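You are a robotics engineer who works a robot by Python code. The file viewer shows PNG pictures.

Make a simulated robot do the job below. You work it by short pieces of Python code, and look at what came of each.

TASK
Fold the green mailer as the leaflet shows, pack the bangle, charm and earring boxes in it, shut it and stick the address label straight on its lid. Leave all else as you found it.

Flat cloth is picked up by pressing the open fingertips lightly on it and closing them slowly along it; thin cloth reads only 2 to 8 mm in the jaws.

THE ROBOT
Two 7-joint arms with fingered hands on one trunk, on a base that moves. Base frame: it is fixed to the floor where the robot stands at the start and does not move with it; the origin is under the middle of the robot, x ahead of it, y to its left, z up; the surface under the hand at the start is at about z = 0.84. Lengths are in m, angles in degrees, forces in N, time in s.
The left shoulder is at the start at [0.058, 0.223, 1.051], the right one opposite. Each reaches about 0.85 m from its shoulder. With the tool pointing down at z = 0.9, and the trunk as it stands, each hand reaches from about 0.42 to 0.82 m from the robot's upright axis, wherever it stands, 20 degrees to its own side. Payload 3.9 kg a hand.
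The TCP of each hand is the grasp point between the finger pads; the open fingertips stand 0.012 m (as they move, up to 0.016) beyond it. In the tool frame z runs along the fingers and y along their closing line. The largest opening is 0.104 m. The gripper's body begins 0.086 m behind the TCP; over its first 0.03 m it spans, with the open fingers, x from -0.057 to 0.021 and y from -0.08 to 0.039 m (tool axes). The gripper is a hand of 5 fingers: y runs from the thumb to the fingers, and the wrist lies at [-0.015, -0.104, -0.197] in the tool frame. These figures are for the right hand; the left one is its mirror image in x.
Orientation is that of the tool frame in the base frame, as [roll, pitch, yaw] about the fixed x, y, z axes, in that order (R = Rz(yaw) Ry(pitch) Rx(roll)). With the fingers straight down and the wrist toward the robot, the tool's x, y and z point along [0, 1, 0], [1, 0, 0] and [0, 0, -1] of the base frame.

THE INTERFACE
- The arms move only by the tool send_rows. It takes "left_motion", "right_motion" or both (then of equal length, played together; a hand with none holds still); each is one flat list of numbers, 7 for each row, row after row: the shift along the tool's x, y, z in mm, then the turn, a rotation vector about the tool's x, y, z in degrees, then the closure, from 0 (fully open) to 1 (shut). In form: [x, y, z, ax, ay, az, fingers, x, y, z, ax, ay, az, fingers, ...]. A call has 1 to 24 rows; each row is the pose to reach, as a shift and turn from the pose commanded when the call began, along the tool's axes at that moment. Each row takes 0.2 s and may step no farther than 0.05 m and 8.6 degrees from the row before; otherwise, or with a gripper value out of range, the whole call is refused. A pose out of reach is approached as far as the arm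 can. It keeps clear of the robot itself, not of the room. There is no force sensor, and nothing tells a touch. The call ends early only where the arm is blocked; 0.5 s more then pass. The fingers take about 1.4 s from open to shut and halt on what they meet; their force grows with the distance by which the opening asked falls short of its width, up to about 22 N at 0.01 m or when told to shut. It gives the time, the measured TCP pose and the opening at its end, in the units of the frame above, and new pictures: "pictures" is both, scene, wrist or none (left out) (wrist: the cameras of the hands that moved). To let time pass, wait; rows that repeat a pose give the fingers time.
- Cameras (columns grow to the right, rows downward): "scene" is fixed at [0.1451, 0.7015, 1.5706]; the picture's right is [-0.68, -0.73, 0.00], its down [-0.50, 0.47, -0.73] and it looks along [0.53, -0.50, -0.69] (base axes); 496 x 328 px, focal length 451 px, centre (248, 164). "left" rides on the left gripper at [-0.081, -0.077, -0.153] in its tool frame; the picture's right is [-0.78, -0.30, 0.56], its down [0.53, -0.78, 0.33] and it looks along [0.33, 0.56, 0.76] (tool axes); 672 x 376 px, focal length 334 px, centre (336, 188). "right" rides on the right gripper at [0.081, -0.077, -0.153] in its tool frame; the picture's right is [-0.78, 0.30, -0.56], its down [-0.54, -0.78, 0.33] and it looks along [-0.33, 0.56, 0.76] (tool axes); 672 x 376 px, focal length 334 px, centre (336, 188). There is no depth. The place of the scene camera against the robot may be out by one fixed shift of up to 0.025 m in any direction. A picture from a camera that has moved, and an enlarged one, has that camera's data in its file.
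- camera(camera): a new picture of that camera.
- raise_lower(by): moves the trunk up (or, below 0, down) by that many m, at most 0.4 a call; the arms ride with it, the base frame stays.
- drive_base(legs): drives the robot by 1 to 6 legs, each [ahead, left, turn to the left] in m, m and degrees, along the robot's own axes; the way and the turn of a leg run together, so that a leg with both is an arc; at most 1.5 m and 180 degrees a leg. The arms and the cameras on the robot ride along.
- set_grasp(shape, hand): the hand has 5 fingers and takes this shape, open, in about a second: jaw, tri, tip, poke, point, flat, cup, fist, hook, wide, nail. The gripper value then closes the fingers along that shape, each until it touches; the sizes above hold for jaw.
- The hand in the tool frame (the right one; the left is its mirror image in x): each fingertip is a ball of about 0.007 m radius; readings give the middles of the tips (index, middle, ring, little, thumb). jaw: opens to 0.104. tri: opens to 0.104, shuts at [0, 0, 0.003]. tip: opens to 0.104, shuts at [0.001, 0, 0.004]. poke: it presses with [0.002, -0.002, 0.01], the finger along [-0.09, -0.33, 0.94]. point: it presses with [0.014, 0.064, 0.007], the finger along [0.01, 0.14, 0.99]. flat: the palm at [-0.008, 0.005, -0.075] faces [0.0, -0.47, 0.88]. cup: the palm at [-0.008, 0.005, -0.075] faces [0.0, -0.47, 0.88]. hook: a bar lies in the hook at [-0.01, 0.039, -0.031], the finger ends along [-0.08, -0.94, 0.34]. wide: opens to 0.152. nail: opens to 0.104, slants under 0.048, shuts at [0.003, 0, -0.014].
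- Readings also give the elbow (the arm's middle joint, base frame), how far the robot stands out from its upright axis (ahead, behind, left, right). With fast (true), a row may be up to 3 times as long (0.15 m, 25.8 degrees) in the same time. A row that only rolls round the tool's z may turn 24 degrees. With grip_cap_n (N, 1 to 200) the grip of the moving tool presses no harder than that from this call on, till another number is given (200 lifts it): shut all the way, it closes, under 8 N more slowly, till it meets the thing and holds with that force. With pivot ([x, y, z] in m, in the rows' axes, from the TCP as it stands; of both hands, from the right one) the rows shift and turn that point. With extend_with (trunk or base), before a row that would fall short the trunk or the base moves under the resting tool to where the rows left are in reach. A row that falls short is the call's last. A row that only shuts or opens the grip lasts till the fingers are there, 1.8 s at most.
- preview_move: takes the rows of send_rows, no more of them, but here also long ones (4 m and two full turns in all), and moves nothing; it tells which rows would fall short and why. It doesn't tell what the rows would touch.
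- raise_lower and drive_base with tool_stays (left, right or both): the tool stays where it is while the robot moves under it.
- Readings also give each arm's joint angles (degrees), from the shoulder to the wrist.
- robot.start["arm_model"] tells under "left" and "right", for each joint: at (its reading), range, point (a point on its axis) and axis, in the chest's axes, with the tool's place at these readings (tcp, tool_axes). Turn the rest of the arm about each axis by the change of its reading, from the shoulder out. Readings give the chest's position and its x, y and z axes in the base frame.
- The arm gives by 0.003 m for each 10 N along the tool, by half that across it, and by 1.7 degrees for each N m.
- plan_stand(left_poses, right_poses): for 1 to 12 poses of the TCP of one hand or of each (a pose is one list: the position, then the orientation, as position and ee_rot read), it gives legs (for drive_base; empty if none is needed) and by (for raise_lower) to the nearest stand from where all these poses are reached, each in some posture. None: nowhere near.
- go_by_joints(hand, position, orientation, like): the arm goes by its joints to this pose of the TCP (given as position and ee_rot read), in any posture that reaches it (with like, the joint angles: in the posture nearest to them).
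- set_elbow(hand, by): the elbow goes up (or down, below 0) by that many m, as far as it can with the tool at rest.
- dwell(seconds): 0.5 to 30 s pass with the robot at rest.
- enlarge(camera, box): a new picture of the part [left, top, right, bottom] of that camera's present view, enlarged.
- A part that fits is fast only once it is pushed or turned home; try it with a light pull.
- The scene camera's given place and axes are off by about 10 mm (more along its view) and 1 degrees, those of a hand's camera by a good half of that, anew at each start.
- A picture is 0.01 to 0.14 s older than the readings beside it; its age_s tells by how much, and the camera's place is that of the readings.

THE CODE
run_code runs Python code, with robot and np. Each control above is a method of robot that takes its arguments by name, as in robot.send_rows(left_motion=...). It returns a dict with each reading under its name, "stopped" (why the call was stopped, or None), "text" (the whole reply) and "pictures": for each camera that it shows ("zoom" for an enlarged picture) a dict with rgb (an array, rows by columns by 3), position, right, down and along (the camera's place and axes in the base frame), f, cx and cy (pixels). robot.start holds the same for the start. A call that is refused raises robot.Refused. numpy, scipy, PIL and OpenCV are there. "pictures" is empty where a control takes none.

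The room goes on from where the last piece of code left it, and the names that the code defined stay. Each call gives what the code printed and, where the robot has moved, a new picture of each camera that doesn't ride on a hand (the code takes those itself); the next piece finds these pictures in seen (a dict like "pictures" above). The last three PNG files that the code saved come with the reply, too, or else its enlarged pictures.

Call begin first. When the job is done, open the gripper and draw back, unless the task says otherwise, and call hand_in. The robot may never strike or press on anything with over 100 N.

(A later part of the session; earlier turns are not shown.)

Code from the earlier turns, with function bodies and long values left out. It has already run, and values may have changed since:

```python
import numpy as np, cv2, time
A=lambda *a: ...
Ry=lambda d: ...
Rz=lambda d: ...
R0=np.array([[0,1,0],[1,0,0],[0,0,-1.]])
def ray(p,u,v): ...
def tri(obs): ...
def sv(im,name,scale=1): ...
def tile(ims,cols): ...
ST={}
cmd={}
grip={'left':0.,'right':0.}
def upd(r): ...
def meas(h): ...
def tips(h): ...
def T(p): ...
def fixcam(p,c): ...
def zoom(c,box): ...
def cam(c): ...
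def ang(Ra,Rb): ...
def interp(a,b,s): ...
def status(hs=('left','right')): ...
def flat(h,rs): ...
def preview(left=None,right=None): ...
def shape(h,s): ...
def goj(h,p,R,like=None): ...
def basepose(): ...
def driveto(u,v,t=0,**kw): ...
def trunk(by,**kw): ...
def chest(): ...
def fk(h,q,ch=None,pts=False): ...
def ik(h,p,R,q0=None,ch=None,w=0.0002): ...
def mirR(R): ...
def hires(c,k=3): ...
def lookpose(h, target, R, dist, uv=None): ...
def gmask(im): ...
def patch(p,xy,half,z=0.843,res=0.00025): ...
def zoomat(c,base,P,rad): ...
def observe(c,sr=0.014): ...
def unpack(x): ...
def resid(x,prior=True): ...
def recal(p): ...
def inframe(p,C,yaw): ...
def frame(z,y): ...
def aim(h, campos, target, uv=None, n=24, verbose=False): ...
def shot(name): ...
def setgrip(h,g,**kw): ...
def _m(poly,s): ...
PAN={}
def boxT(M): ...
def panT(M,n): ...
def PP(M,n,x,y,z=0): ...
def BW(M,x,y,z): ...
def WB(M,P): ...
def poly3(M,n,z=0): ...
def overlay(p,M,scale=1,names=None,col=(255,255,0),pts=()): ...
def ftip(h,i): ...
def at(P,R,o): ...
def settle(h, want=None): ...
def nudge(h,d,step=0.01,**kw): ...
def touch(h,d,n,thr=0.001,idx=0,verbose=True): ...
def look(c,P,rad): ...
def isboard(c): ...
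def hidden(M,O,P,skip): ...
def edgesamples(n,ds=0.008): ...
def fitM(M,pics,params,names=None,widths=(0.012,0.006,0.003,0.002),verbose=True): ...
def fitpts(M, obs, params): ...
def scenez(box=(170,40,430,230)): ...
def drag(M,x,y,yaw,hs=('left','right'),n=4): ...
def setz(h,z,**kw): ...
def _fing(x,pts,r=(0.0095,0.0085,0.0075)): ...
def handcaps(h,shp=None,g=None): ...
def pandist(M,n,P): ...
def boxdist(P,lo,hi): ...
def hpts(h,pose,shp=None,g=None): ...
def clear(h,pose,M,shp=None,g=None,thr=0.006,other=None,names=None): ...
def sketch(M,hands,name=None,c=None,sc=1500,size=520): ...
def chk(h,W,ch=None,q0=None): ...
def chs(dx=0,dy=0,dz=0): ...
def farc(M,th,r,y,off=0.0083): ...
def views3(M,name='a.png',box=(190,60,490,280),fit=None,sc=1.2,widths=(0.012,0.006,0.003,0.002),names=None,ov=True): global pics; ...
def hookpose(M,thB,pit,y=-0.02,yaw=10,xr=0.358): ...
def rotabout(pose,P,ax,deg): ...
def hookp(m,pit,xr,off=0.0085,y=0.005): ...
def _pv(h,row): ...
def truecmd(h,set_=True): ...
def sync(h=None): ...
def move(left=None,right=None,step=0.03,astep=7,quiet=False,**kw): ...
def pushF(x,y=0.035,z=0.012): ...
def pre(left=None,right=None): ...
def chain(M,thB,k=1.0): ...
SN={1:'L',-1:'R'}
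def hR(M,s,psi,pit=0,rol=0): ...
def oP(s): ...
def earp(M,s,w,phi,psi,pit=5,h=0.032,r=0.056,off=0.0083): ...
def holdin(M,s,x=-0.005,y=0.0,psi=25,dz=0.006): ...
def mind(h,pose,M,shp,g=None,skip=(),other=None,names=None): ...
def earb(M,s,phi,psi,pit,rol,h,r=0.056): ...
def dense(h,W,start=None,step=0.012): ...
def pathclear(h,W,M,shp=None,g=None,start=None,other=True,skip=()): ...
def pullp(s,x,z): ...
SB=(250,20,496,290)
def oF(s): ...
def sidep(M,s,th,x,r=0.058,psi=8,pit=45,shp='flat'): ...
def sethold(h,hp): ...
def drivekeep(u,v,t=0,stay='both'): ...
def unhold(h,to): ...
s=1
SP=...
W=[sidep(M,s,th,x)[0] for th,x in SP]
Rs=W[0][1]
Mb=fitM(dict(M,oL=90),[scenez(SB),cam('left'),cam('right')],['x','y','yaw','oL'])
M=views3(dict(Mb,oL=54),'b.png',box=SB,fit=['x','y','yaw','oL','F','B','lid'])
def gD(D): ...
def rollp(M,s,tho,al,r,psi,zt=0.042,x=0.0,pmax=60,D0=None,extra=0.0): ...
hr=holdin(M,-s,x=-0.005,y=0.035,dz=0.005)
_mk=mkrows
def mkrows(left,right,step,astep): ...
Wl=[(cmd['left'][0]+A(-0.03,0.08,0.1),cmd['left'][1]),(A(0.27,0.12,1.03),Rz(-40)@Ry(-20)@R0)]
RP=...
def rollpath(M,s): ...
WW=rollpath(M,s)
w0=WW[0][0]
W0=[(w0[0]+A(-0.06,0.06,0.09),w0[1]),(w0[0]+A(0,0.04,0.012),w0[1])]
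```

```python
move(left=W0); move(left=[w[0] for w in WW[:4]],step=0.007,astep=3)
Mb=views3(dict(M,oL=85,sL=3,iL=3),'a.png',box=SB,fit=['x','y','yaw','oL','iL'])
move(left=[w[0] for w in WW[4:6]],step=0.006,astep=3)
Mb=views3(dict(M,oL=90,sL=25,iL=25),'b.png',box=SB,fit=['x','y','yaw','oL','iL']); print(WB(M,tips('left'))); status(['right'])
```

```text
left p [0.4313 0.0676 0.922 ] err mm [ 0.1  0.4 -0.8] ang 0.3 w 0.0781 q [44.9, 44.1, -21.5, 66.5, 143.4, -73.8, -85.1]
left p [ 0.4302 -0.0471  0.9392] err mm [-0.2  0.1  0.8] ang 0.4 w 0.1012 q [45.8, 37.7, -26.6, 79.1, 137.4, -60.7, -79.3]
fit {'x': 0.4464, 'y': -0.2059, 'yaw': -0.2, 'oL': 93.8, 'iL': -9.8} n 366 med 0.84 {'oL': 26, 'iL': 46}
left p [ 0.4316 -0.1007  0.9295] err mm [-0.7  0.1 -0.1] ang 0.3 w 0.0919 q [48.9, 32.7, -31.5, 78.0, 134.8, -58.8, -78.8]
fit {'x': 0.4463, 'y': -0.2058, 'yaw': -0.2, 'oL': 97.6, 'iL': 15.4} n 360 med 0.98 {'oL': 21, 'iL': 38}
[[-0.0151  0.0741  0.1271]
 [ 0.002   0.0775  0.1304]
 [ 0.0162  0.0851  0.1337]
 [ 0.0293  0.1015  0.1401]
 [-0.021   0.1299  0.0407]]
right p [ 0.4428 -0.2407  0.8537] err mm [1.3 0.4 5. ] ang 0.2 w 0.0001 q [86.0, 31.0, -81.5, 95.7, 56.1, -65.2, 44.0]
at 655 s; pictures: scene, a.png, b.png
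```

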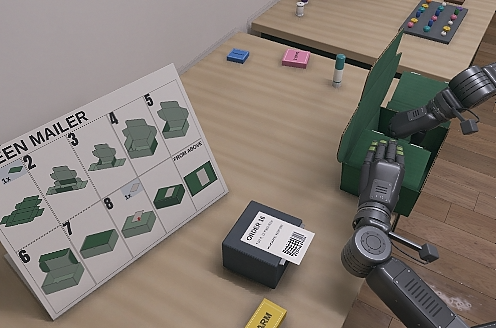

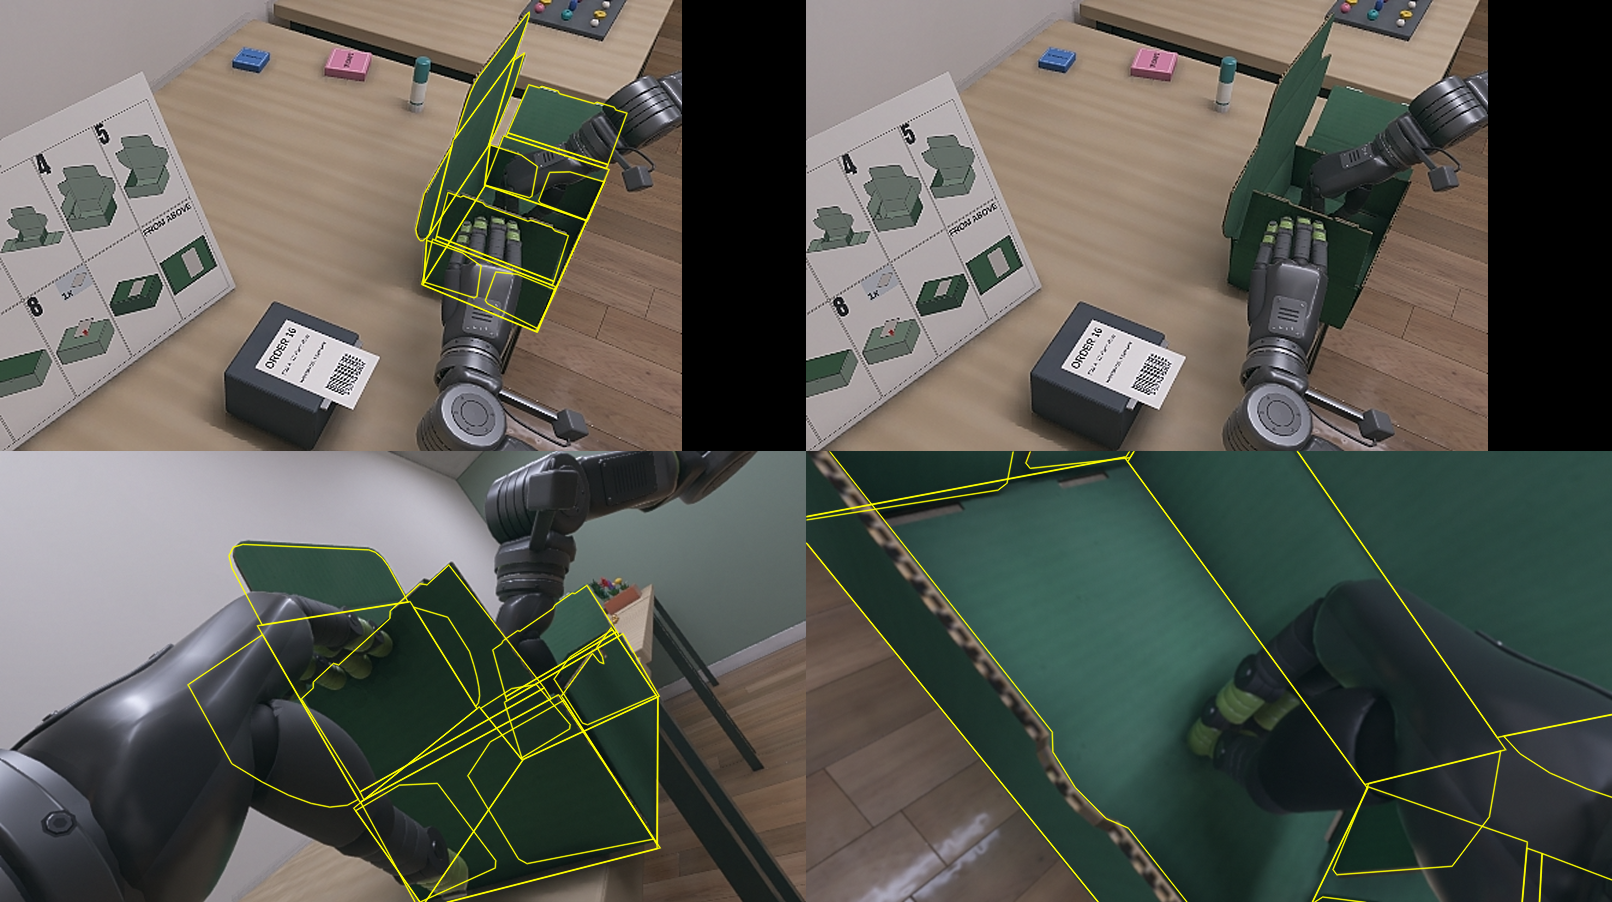

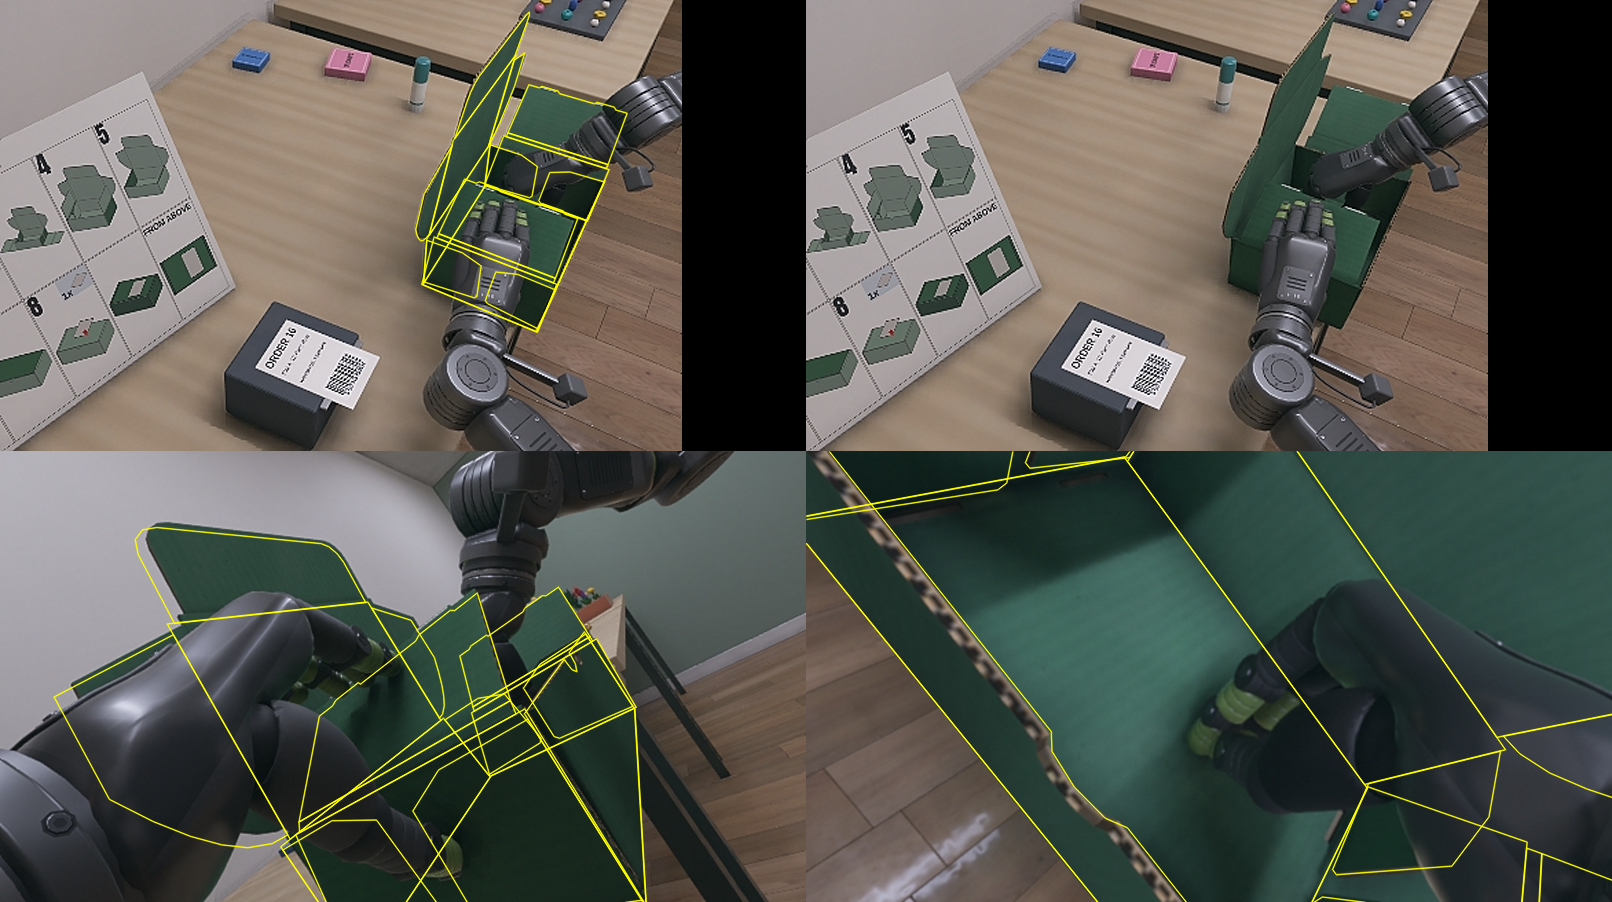

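```python
move(left=[w[0] for w in WW[6:10]],step=0.006,astep=3)
Mb=views3(dict(M,oL=90,sL=60,iL=60),'a.png',box=SB,fit=['x','y','yaw','iL','B','lid','F']); print(WB(M,tips('left'))); status(['right'])
sv(tile([look('left',BW(M,-0.075,0.115,0.07),0.025),look('scene',BW(M,-0.02,0.1,0.06),0.04)],2),'b.png',1.3)
```

```text
left p [ 0.4366 -0.1102  0.8985] err mm [-0.3 -1.2  1.5] ang 0.3 w 0.0711 q [76.1, 30.7, -56.8, 71.9, 108.5, -73.7, -56.4]
fit {'x': 0.4468, 'y': -0.2074, 'yaw': -0.4, 'iL': 51.2, 'B': 84.5, 'lid': 8.5, 'F': 89.3} n 261 med 0.75 {'F': 5, 'B': 0, 'lid': 0, 'iL': 36}
[[-0.0153  0.0513  0.065 ]
 [ 0.0024  0.0529  0.0646]
 [ 0.019   0.0564  0.0677]
 [ 0.0337  0.0579  0.0804]
 [-0.0132  0.1299  0.0422]]
right p [ 0.4429 -0.2407  0.8537] err mm [1.4 0.3 5. ] ang 0.4 w 0.0001 q [86.0, 31.0, -81.5, 95.8, 56.0, -65.2, 44.0]
at 661 s; pictures: scene, a.png, b.png
```

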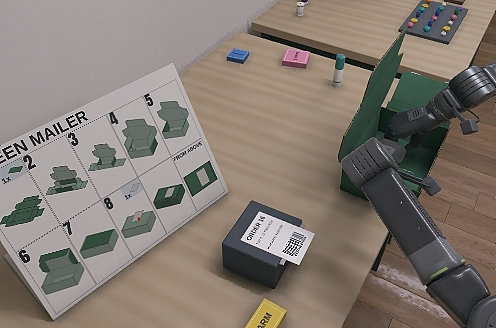

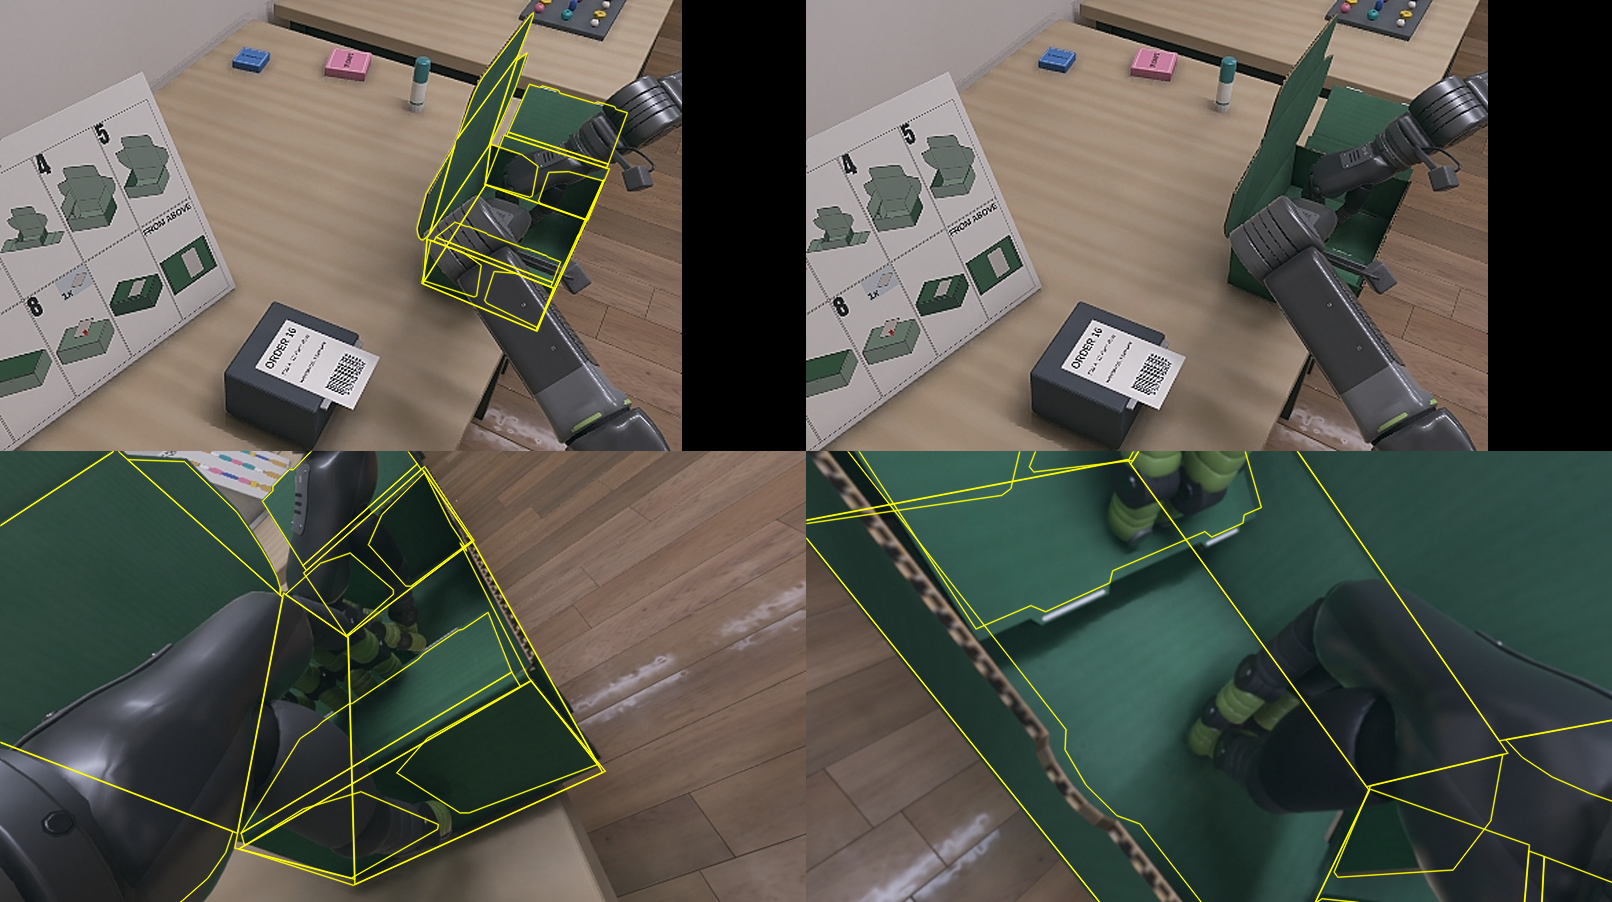

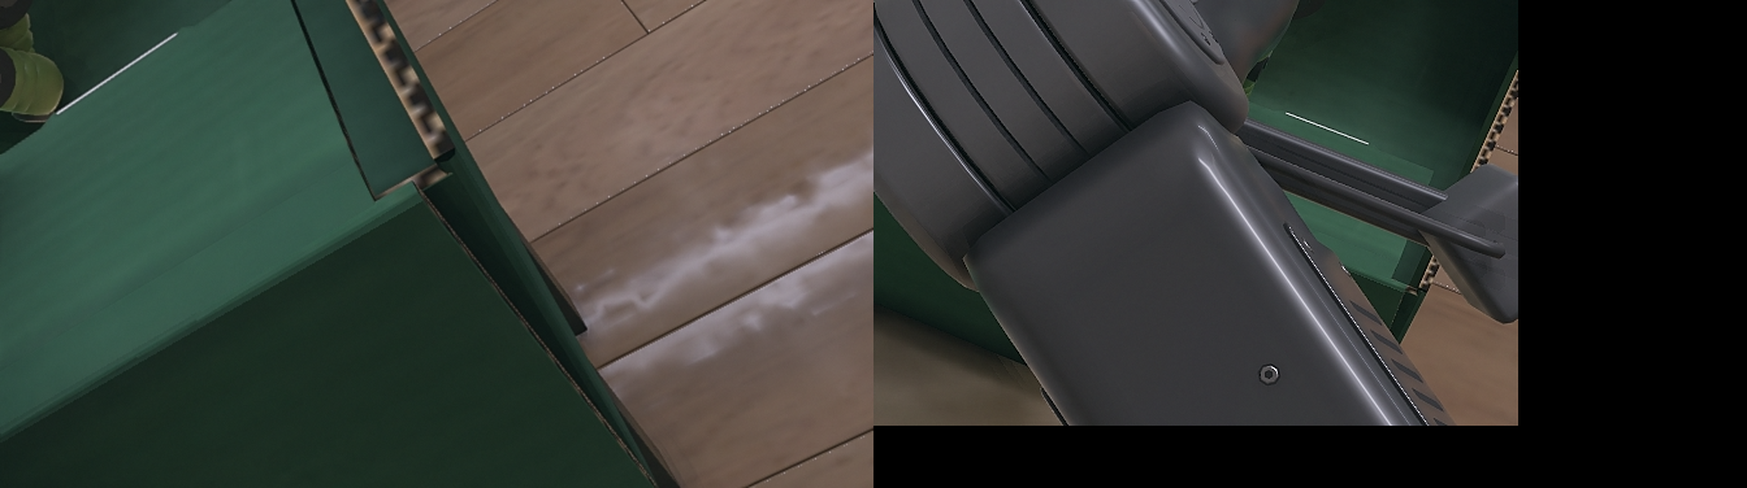

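```python
print(grip); upd(robot.dwell(seconds=1)); print(ST['left_width'],ST['left_fingertips']); print(WB(M,tips('left')))
Mb=fitM(dict(Mb,iL=56),[cam('right')],['iL'],names=['iL'])
R_,t_=panT(Mb,'iL'); print((tips('left')-t_)@R_)
sv(look('right',PP(Mb,'iL',0,0.28),0.05),'a.png',1.5)
```

```text
{'left': 0.44725451377889847, 'right': 1.0}
0.071 [[-0.0064, 0.0449, 0.0039], [0.0114, 0.0439, 0.0039], [0.0281, 0.0419, 0.0001], [0.0428, 0.0443, -0.0125], [-0.0014, -0.0368, 0.005]]
[[-0.0154  0.051   0.0647]
 [ 0.0023  0.0526  0.0643]
 [ 0.0189  0.0562  0.0674]
 [ 0.0336  0.0578  0.0801]
 [-0.0135  0.1296  0.0418]]
fit {'iL': 55.8} n 8 med 1.04 {'iL': 8}
[[-0.0157  0.2714 -0.0115]
 [ 0.0021  0.2701 -0.0104]
 [ 0.0187  0.2656 -0.0116]
 [ 0.0334  0.2586 -0.0224]
 [-0.0138  0.2107  0.0433]]
at 665 s; pictures: scene, a.png
```

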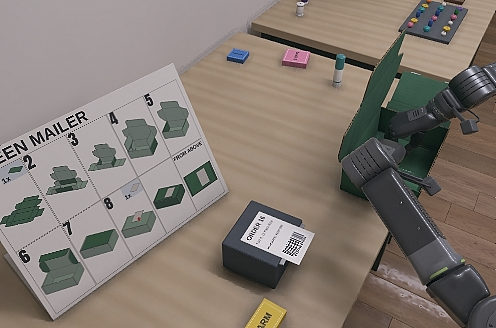

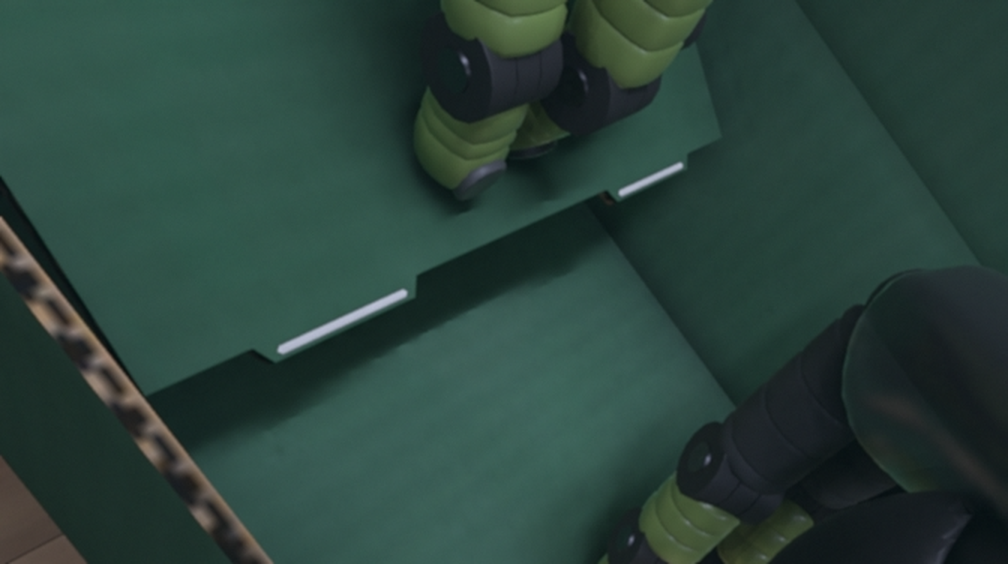

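```python
for g in(0.52,0.6):
    setgrip('left',g); print(g,ST['left_width'],np.array(ST['left_fingertips'])[:,1],ST['clock']); print(WB(M,tips('left'))[[0,1,4]])
sv(tile([look('right',PP(Mb,'iL',0,0.28),0.07),look('left',BW(M,-0.04,0.11,0.06),0.07)],2),'a.png',1.2)
```

```text
0.52 0.071 [ 0.0449  0.0439  0.0419  0.0443 -0.0368] 672.0
[[-0.0154  0.051   0.0646]
 [ 0.0023  0.0526  0.0642]
 [-0.0135  0.1296  0.0418]]
0.6 0.071 [ 0.0449  0.0439  0.0419  0.0443 -0.0368] 677.2
[[-0.0154  0.051   0.0646]
 [ 0.0023  0.0526  0.0642]
 [-0.0135  0.1296  0.0418]]
at 678 s; pictures: scene, a.png
```

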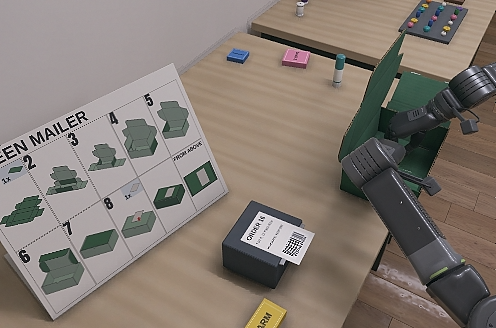

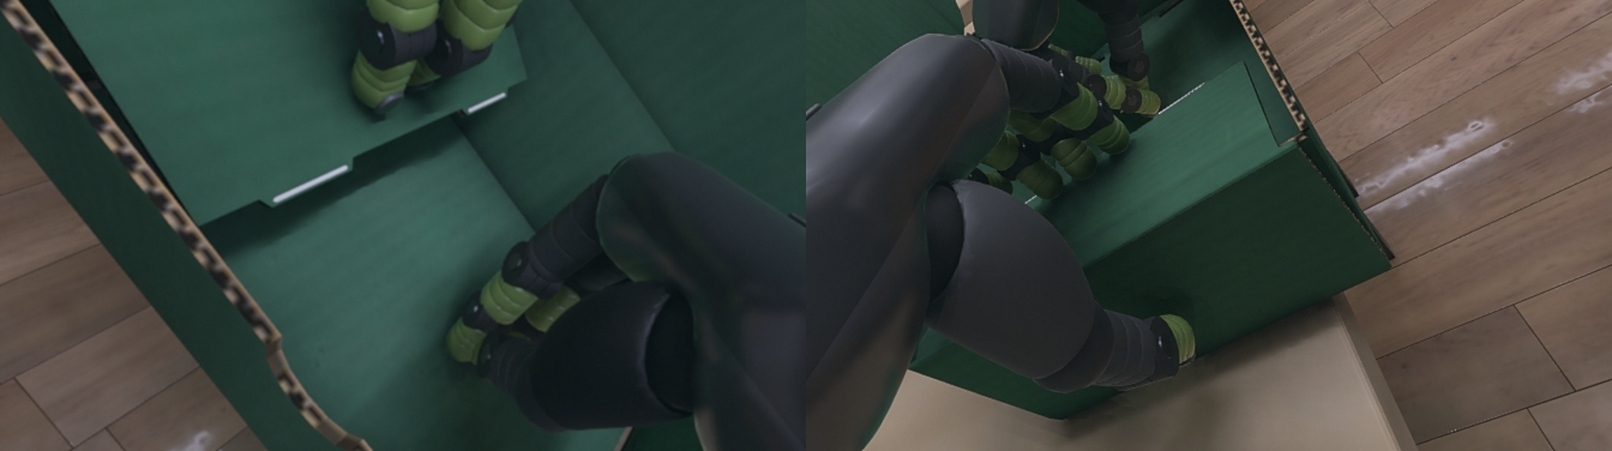

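```python
setgrip('left',1,grip_cap_n=12); print(ST['left_width'],np.array(ST['left_fingertips'])[:,1],ST['clock']); print(WB(M,tips('left'))[[0,1,4]])
sv(tile([look('right',PP(Mb,'iL',0,0.28),0.07),look('left',BW(M,-0.04,0.11,0.06),0.07)],2),'a.png',1.2)
```

```text
0.071 [ 0.0449  0.0439  0.0419  0.0443 -0.0368] 684.8
[[-0.0154  0.051   0.0646]
 [ 0.0023  0.0526  0.0642]
 [-0.0135  0.1296  0.0418]]
at 685 s; pictures: scene, a.png
```

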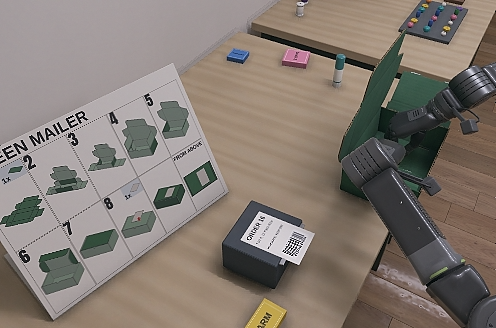

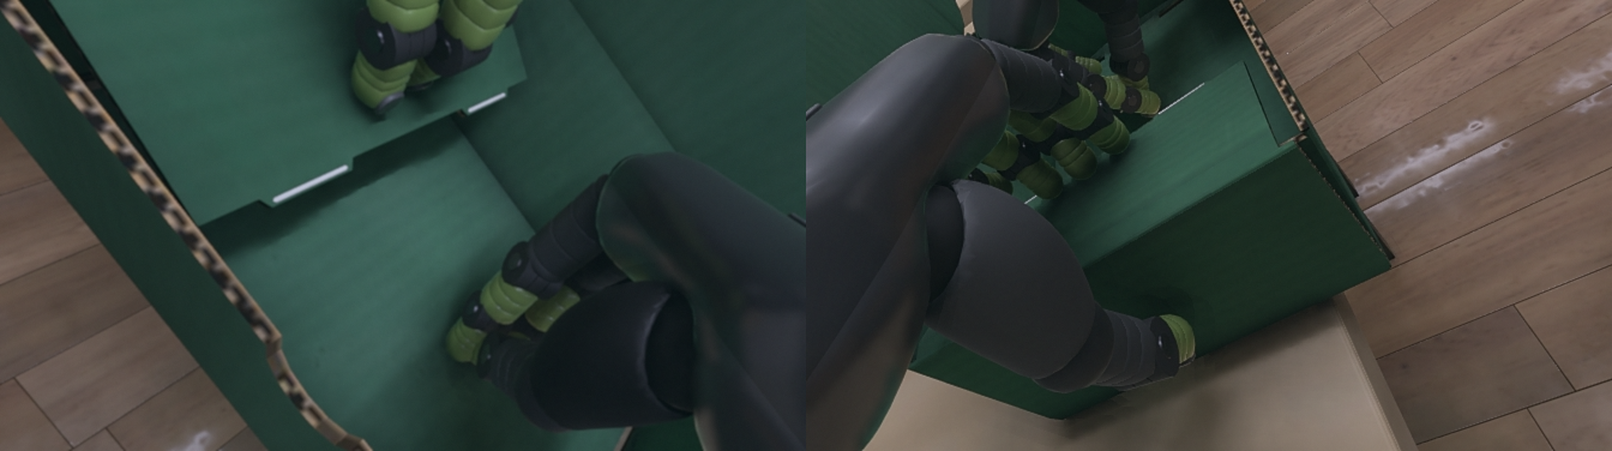

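```python
status()
print(M)
import inspect
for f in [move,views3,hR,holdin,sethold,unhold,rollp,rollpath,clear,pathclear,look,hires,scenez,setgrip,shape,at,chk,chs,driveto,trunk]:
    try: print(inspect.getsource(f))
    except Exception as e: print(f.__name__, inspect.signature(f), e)
```

```text
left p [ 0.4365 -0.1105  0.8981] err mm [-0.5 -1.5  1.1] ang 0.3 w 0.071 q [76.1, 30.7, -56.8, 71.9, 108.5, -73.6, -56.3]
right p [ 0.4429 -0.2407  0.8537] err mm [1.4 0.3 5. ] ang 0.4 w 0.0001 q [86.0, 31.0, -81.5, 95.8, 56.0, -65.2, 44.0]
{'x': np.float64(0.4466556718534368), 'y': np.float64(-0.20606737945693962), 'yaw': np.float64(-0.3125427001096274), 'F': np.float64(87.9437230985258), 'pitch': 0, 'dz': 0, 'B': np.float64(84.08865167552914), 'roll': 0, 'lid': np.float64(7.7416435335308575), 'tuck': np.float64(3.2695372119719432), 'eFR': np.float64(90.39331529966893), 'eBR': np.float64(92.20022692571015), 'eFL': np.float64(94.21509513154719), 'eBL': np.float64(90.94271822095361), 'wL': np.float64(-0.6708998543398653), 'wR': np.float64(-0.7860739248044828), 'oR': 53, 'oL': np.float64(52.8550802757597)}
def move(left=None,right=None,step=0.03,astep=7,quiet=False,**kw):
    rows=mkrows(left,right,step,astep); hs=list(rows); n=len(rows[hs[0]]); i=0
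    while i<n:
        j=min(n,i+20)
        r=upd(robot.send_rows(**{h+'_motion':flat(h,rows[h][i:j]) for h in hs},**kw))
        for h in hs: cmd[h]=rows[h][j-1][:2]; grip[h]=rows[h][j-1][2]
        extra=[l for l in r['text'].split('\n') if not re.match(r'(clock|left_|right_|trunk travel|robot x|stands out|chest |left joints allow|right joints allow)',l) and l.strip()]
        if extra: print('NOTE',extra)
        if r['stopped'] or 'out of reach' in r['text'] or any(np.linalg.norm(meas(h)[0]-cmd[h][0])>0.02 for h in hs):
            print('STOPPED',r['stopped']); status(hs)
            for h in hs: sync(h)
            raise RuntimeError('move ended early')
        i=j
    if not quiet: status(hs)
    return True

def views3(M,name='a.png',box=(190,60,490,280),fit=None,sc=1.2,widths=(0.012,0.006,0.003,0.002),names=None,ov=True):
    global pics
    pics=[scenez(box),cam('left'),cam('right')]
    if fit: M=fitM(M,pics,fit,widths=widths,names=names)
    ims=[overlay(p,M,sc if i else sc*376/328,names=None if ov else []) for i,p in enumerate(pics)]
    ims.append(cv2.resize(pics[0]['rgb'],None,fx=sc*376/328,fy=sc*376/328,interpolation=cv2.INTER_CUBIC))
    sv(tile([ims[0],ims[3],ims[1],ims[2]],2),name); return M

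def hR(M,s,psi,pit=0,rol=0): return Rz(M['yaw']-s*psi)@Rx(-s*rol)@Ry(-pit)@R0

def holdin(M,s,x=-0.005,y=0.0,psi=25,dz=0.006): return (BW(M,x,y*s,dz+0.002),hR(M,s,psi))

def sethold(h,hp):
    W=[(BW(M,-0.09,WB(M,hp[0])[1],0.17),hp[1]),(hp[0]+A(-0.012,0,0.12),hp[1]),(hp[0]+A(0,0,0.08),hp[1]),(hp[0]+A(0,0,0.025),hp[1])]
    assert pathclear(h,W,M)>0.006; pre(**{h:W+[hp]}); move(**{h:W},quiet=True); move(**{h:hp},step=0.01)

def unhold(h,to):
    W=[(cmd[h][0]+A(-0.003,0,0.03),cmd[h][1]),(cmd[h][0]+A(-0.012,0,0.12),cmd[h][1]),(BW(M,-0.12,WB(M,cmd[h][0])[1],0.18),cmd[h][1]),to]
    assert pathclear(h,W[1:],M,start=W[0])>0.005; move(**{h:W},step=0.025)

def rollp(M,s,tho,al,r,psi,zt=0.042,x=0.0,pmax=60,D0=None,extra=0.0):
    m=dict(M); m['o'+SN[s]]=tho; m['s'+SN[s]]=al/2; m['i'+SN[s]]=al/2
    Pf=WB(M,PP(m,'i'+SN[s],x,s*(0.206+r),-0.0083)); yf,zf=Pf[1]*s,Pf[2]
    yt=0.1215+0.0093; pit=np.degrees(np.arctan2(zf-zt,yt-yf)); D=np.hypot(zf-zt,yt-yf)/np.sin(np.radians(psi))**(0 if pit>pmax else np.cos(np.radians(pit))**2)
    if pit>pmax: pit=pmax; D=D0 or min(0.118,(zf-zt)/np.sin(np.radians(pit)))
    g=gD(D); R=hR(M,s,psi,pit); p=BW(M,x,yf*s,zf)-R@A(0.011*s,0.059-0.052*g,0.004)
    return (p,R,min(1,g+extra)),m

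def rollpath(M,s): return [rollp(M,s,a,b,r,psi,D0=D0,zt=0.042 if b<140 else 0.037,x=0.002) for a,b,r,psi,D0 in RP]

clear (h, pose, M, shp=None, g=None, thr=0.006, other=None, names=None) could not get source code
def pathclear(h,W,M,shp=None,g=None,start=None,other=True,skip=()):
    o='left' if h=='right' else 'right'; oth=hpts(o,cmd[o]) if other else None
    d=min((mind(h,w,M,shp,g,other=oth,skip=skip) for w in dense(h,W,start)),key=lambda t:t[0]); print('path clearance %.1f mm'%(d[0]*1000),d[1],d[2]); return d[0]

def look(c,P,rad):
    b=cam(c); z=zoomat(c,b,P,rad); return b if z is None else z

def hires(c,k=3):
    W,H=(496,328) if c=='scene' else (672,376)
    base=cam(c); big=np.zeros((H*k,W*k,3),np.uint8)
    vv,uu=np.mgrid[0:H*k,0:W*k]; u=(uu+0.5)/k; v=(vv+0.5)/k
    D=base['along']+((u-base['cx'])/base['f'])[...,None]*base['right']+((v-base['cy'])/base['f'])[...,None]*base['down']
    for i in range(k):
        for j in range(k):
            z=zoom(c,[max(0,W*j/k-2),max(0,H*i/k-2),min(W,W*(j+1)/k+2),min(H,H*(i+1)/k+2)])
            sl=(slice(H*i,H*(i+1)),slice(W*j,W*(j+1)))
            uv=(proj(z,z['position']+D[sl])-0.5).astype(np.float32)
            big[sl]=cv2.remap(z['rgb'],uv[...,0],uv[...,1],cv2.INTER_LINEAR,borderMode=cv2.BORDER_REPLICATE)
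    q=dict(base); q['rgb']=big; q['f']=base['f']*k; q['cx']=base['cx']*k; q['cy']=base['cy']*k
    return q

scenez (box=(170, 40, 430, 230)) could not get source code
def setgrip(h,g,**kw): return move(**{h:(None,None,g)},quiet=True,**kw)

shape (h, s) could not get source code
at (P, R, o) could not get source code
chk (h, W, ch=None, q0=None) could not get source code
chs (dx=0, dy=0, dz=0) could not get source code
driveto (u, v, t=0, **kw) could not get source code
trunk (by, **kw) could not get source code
at 685 s; pictures: none, as the robot has not moved
```

```python
import os
print(os.getcwd(), os.listdir('.'))
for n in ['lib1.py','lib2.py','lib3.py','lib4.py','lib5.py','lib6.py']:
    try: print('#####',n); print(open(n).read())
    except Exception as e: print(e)
m=dict(M); m.update(oL=90,sL=57,iL=57)
views3(m,'a.png',box=SB)
```

```text
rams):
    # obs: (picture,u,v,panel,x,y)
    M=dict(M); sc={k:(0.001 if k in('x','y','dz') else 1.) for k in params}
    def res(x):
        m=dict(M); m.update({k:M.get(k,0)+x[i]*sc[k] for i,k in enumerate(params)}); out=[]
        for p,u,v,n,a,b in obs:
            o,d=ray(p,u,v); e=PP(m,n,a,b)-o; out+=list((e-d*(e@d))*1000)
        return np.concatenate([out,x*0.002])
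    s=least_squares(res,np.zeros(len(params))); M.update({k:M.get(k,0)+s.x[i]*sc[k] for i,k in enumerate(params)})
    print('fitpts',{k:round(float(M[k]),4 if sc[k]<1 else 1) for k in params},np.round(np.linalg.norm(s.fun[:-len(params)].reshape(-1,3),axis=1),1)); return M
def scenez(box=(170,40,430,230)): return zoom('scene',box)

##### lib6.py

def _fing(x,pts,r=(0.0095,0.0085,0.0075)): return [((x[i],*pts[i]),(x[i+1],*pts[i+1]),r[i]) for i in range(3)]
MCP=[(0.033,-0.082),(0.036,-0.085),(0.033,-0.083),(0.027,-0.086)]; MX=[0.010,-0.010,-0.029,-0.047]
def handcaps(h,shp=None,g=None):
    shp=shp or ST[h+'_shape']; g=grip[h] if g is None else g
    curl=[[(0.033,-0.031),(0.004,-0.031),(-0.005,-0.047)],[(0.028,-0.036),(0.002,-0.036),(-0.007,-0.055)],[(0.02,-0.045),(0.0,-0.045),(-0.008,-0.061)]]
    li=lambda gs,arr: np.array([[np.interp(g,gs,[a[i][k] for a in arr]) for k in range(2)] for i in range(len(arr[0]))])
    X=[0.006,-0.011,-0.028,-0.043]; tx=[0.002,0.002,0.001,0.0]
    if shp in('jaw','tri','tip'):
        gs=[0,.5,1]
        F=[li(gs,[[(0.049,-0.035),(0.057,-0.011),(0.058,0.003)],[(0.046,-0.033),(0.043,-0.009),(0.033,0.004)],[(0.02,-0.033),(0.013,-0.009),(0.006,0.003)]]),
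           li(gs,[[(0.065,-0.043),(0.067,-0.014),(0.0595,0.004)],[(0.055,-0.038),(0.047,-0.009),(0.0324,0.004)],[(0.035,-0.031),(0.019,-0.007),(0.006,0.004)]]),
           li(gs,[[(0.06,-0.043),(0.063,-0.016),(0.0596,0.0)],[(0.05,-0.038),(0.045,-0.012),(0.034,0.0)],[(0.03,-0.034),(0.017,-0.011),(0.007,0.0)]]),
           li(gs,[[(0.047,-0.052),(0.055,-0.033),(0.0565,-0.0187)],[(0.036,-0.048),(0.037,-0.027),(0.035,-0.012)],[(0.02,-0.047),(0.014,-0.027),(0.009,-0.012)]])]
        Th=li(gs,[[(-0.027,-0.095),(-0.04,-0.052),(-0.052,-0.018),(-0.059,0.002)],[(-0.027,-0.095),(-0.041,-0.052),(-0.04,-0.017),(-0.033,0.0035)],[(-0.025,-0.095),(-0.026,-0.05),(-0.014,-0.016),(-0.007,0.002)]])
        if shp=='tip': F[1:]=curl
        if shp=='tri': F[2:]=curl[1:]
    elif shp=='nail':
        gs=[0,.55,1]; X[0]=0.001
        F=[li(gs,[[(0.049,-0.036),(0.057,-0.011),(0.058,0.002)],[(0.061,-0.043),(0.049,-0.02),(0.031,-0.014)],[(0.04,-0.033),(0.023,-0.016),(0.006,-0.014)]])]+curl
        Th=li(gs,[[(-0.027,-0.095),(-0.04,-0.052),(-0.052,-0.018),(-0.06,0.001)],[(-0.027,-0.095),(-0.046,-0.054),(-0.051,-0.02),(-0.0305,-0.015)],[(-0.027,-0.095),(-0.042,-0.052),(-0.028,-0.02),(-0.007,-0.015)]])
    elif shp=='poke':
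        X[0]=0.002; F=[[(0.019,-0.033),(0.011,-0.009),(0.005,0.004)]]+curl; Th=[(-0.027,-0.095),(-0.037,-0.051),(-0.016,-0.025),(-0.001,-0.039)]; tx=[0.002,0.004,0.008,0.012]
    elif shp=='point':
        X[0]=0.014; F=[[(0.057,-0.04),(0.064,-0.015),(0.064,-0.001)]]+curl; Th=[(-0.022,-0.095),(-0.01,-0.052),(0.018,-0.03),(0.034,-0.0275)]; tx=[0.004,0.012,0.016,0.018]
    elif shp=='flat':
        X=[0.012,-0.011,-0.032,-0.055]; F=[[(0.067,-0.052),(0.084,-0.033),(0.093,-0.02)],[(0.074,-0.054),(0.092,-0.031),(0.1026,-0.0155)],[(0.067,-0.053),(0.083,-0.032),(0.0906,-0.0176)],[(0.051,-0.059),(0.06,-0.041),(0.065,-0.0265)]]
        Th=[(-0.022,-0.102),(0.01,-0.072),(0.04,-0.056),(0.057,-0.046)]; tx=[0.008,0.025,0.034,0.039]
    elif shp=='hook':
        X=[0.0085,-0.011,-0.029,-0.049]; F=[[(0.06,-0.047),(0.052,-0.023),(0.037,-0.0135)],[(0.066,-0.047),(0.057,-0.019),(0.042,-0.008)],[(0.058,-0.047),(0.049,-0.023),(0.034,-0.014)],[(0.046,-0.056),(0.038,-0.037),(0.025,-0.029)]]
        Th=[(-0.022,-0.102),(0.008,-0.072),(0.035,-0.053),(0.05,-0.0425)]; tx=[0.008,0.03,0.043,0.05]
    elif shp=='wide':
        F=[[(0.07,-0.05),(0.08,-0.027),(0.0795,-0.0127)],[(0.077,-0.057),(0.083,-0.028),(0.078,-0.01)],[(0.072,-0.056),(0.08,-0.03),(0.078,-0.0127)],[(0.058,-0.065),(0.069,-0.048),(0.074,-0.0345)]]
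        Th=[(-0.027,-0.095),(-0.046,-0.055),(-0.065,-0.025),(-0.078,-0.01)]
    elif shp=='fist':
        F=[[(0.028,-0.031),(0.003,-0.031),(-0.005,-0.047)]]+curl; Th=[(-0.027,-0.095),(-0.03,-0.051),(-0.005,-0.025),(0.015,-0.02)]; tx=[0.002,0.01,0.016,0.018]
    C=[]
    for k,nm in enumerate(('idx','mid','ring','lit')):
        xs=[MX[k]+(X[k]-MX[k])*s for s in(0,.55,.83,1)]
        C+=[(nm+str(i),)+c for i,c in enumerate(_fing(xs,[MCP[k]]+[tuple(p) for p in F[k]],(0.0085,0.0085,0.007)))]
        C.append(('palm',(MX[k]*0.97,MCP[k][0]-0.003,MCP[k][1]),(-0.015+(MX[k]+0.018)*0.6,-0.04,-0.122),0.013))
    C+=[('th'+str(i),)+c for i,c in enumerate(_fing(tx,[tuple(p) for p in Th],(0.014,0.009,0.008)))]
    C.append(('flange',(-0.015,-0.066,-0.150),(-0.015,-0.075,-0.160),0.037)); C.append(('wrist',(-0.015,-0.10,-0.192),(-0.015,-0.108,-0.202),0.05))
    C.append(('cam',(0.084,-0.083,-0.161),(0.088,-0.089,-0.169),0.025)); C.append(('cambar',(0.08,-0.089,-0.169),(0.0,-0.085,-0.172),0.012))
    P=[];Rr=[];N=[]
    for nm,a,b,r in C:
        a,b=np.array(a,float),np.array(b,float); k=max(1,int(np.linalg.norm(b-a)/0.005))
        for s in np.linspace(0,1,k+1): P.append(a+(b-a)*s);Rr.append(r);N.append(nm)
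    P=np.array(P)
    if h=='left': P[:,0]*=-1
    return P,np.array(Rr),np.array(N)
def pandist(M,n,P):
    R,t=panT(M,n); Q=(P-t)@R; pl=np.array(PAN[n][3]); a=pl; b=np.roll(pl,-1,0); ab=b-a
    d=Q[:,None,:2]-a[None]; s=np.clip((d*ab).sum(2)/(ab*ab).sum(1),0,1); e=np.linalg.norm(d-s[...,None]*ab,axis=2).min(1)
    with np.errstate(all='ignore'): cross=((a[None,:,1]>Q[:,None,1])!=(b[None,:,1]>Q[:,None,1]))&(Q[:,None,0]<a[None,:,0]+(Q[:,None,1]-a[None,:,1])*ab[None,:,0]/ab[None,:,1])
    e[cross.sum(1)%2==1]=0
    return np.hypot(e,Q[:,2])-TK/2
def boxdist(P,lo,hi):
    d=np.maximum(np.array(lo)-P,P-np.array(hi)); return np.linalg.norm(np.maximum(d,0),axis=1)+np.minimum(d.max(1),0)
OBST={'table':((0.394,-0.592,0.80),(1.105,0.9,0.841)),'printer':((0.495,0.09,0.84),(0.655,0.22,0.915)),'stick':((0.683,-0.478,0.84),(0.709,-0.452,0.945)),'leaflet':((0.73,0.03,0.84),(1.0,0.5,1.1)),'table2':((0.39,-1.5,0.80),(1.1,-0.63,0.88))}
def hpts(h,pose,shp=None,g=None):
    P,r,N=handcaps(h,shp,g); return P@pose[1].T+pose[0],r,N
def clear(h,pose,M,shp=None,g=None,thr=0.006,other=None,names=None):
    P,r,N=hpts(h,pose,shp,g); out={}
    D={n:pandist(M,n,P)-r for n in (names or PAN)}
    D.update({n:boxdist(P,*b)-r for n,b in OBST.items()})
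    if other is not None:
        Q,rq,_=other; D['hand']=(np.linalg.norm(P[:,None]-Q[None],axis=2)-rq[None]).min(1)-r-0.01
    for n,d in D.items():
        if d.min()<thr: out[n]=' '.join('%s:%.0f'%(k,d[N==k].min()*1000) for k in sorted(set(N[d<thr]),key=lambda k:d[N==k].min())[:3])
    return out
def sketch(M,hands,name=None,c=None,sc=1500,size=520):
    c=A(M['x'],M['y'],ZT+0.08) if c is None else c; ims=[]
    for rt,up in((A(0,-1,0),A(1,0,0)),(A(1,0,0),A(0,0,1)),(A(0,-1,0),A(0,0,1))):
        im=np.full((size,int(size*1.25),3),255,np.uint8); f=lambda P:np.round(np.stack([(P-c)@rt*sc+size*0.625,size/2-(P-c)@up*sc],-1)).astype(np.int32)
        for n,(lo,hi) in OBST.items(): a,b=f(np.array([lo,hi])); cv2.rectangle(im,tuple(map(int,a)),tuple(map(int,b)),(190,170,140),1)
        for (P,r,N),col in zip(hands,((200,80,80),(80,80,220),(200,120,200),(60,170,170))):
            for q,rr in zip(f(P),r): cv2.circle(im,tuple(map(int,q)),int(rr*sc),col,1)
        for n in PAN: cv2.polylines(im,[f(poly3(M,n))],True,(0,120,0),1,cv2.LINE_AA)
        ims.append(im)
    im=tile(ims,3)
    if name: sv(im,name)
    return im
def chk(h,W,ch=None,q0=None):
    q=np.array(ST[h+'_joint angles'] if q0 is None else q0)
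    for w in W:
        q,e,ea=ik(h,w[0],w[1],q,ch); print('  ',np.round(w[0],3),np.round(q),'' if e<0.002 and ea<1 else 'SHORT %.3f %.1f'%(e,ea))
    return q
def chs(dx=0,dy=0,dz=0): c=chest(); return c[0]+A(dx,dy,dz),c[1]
at 687 s; pictures: a.png
```

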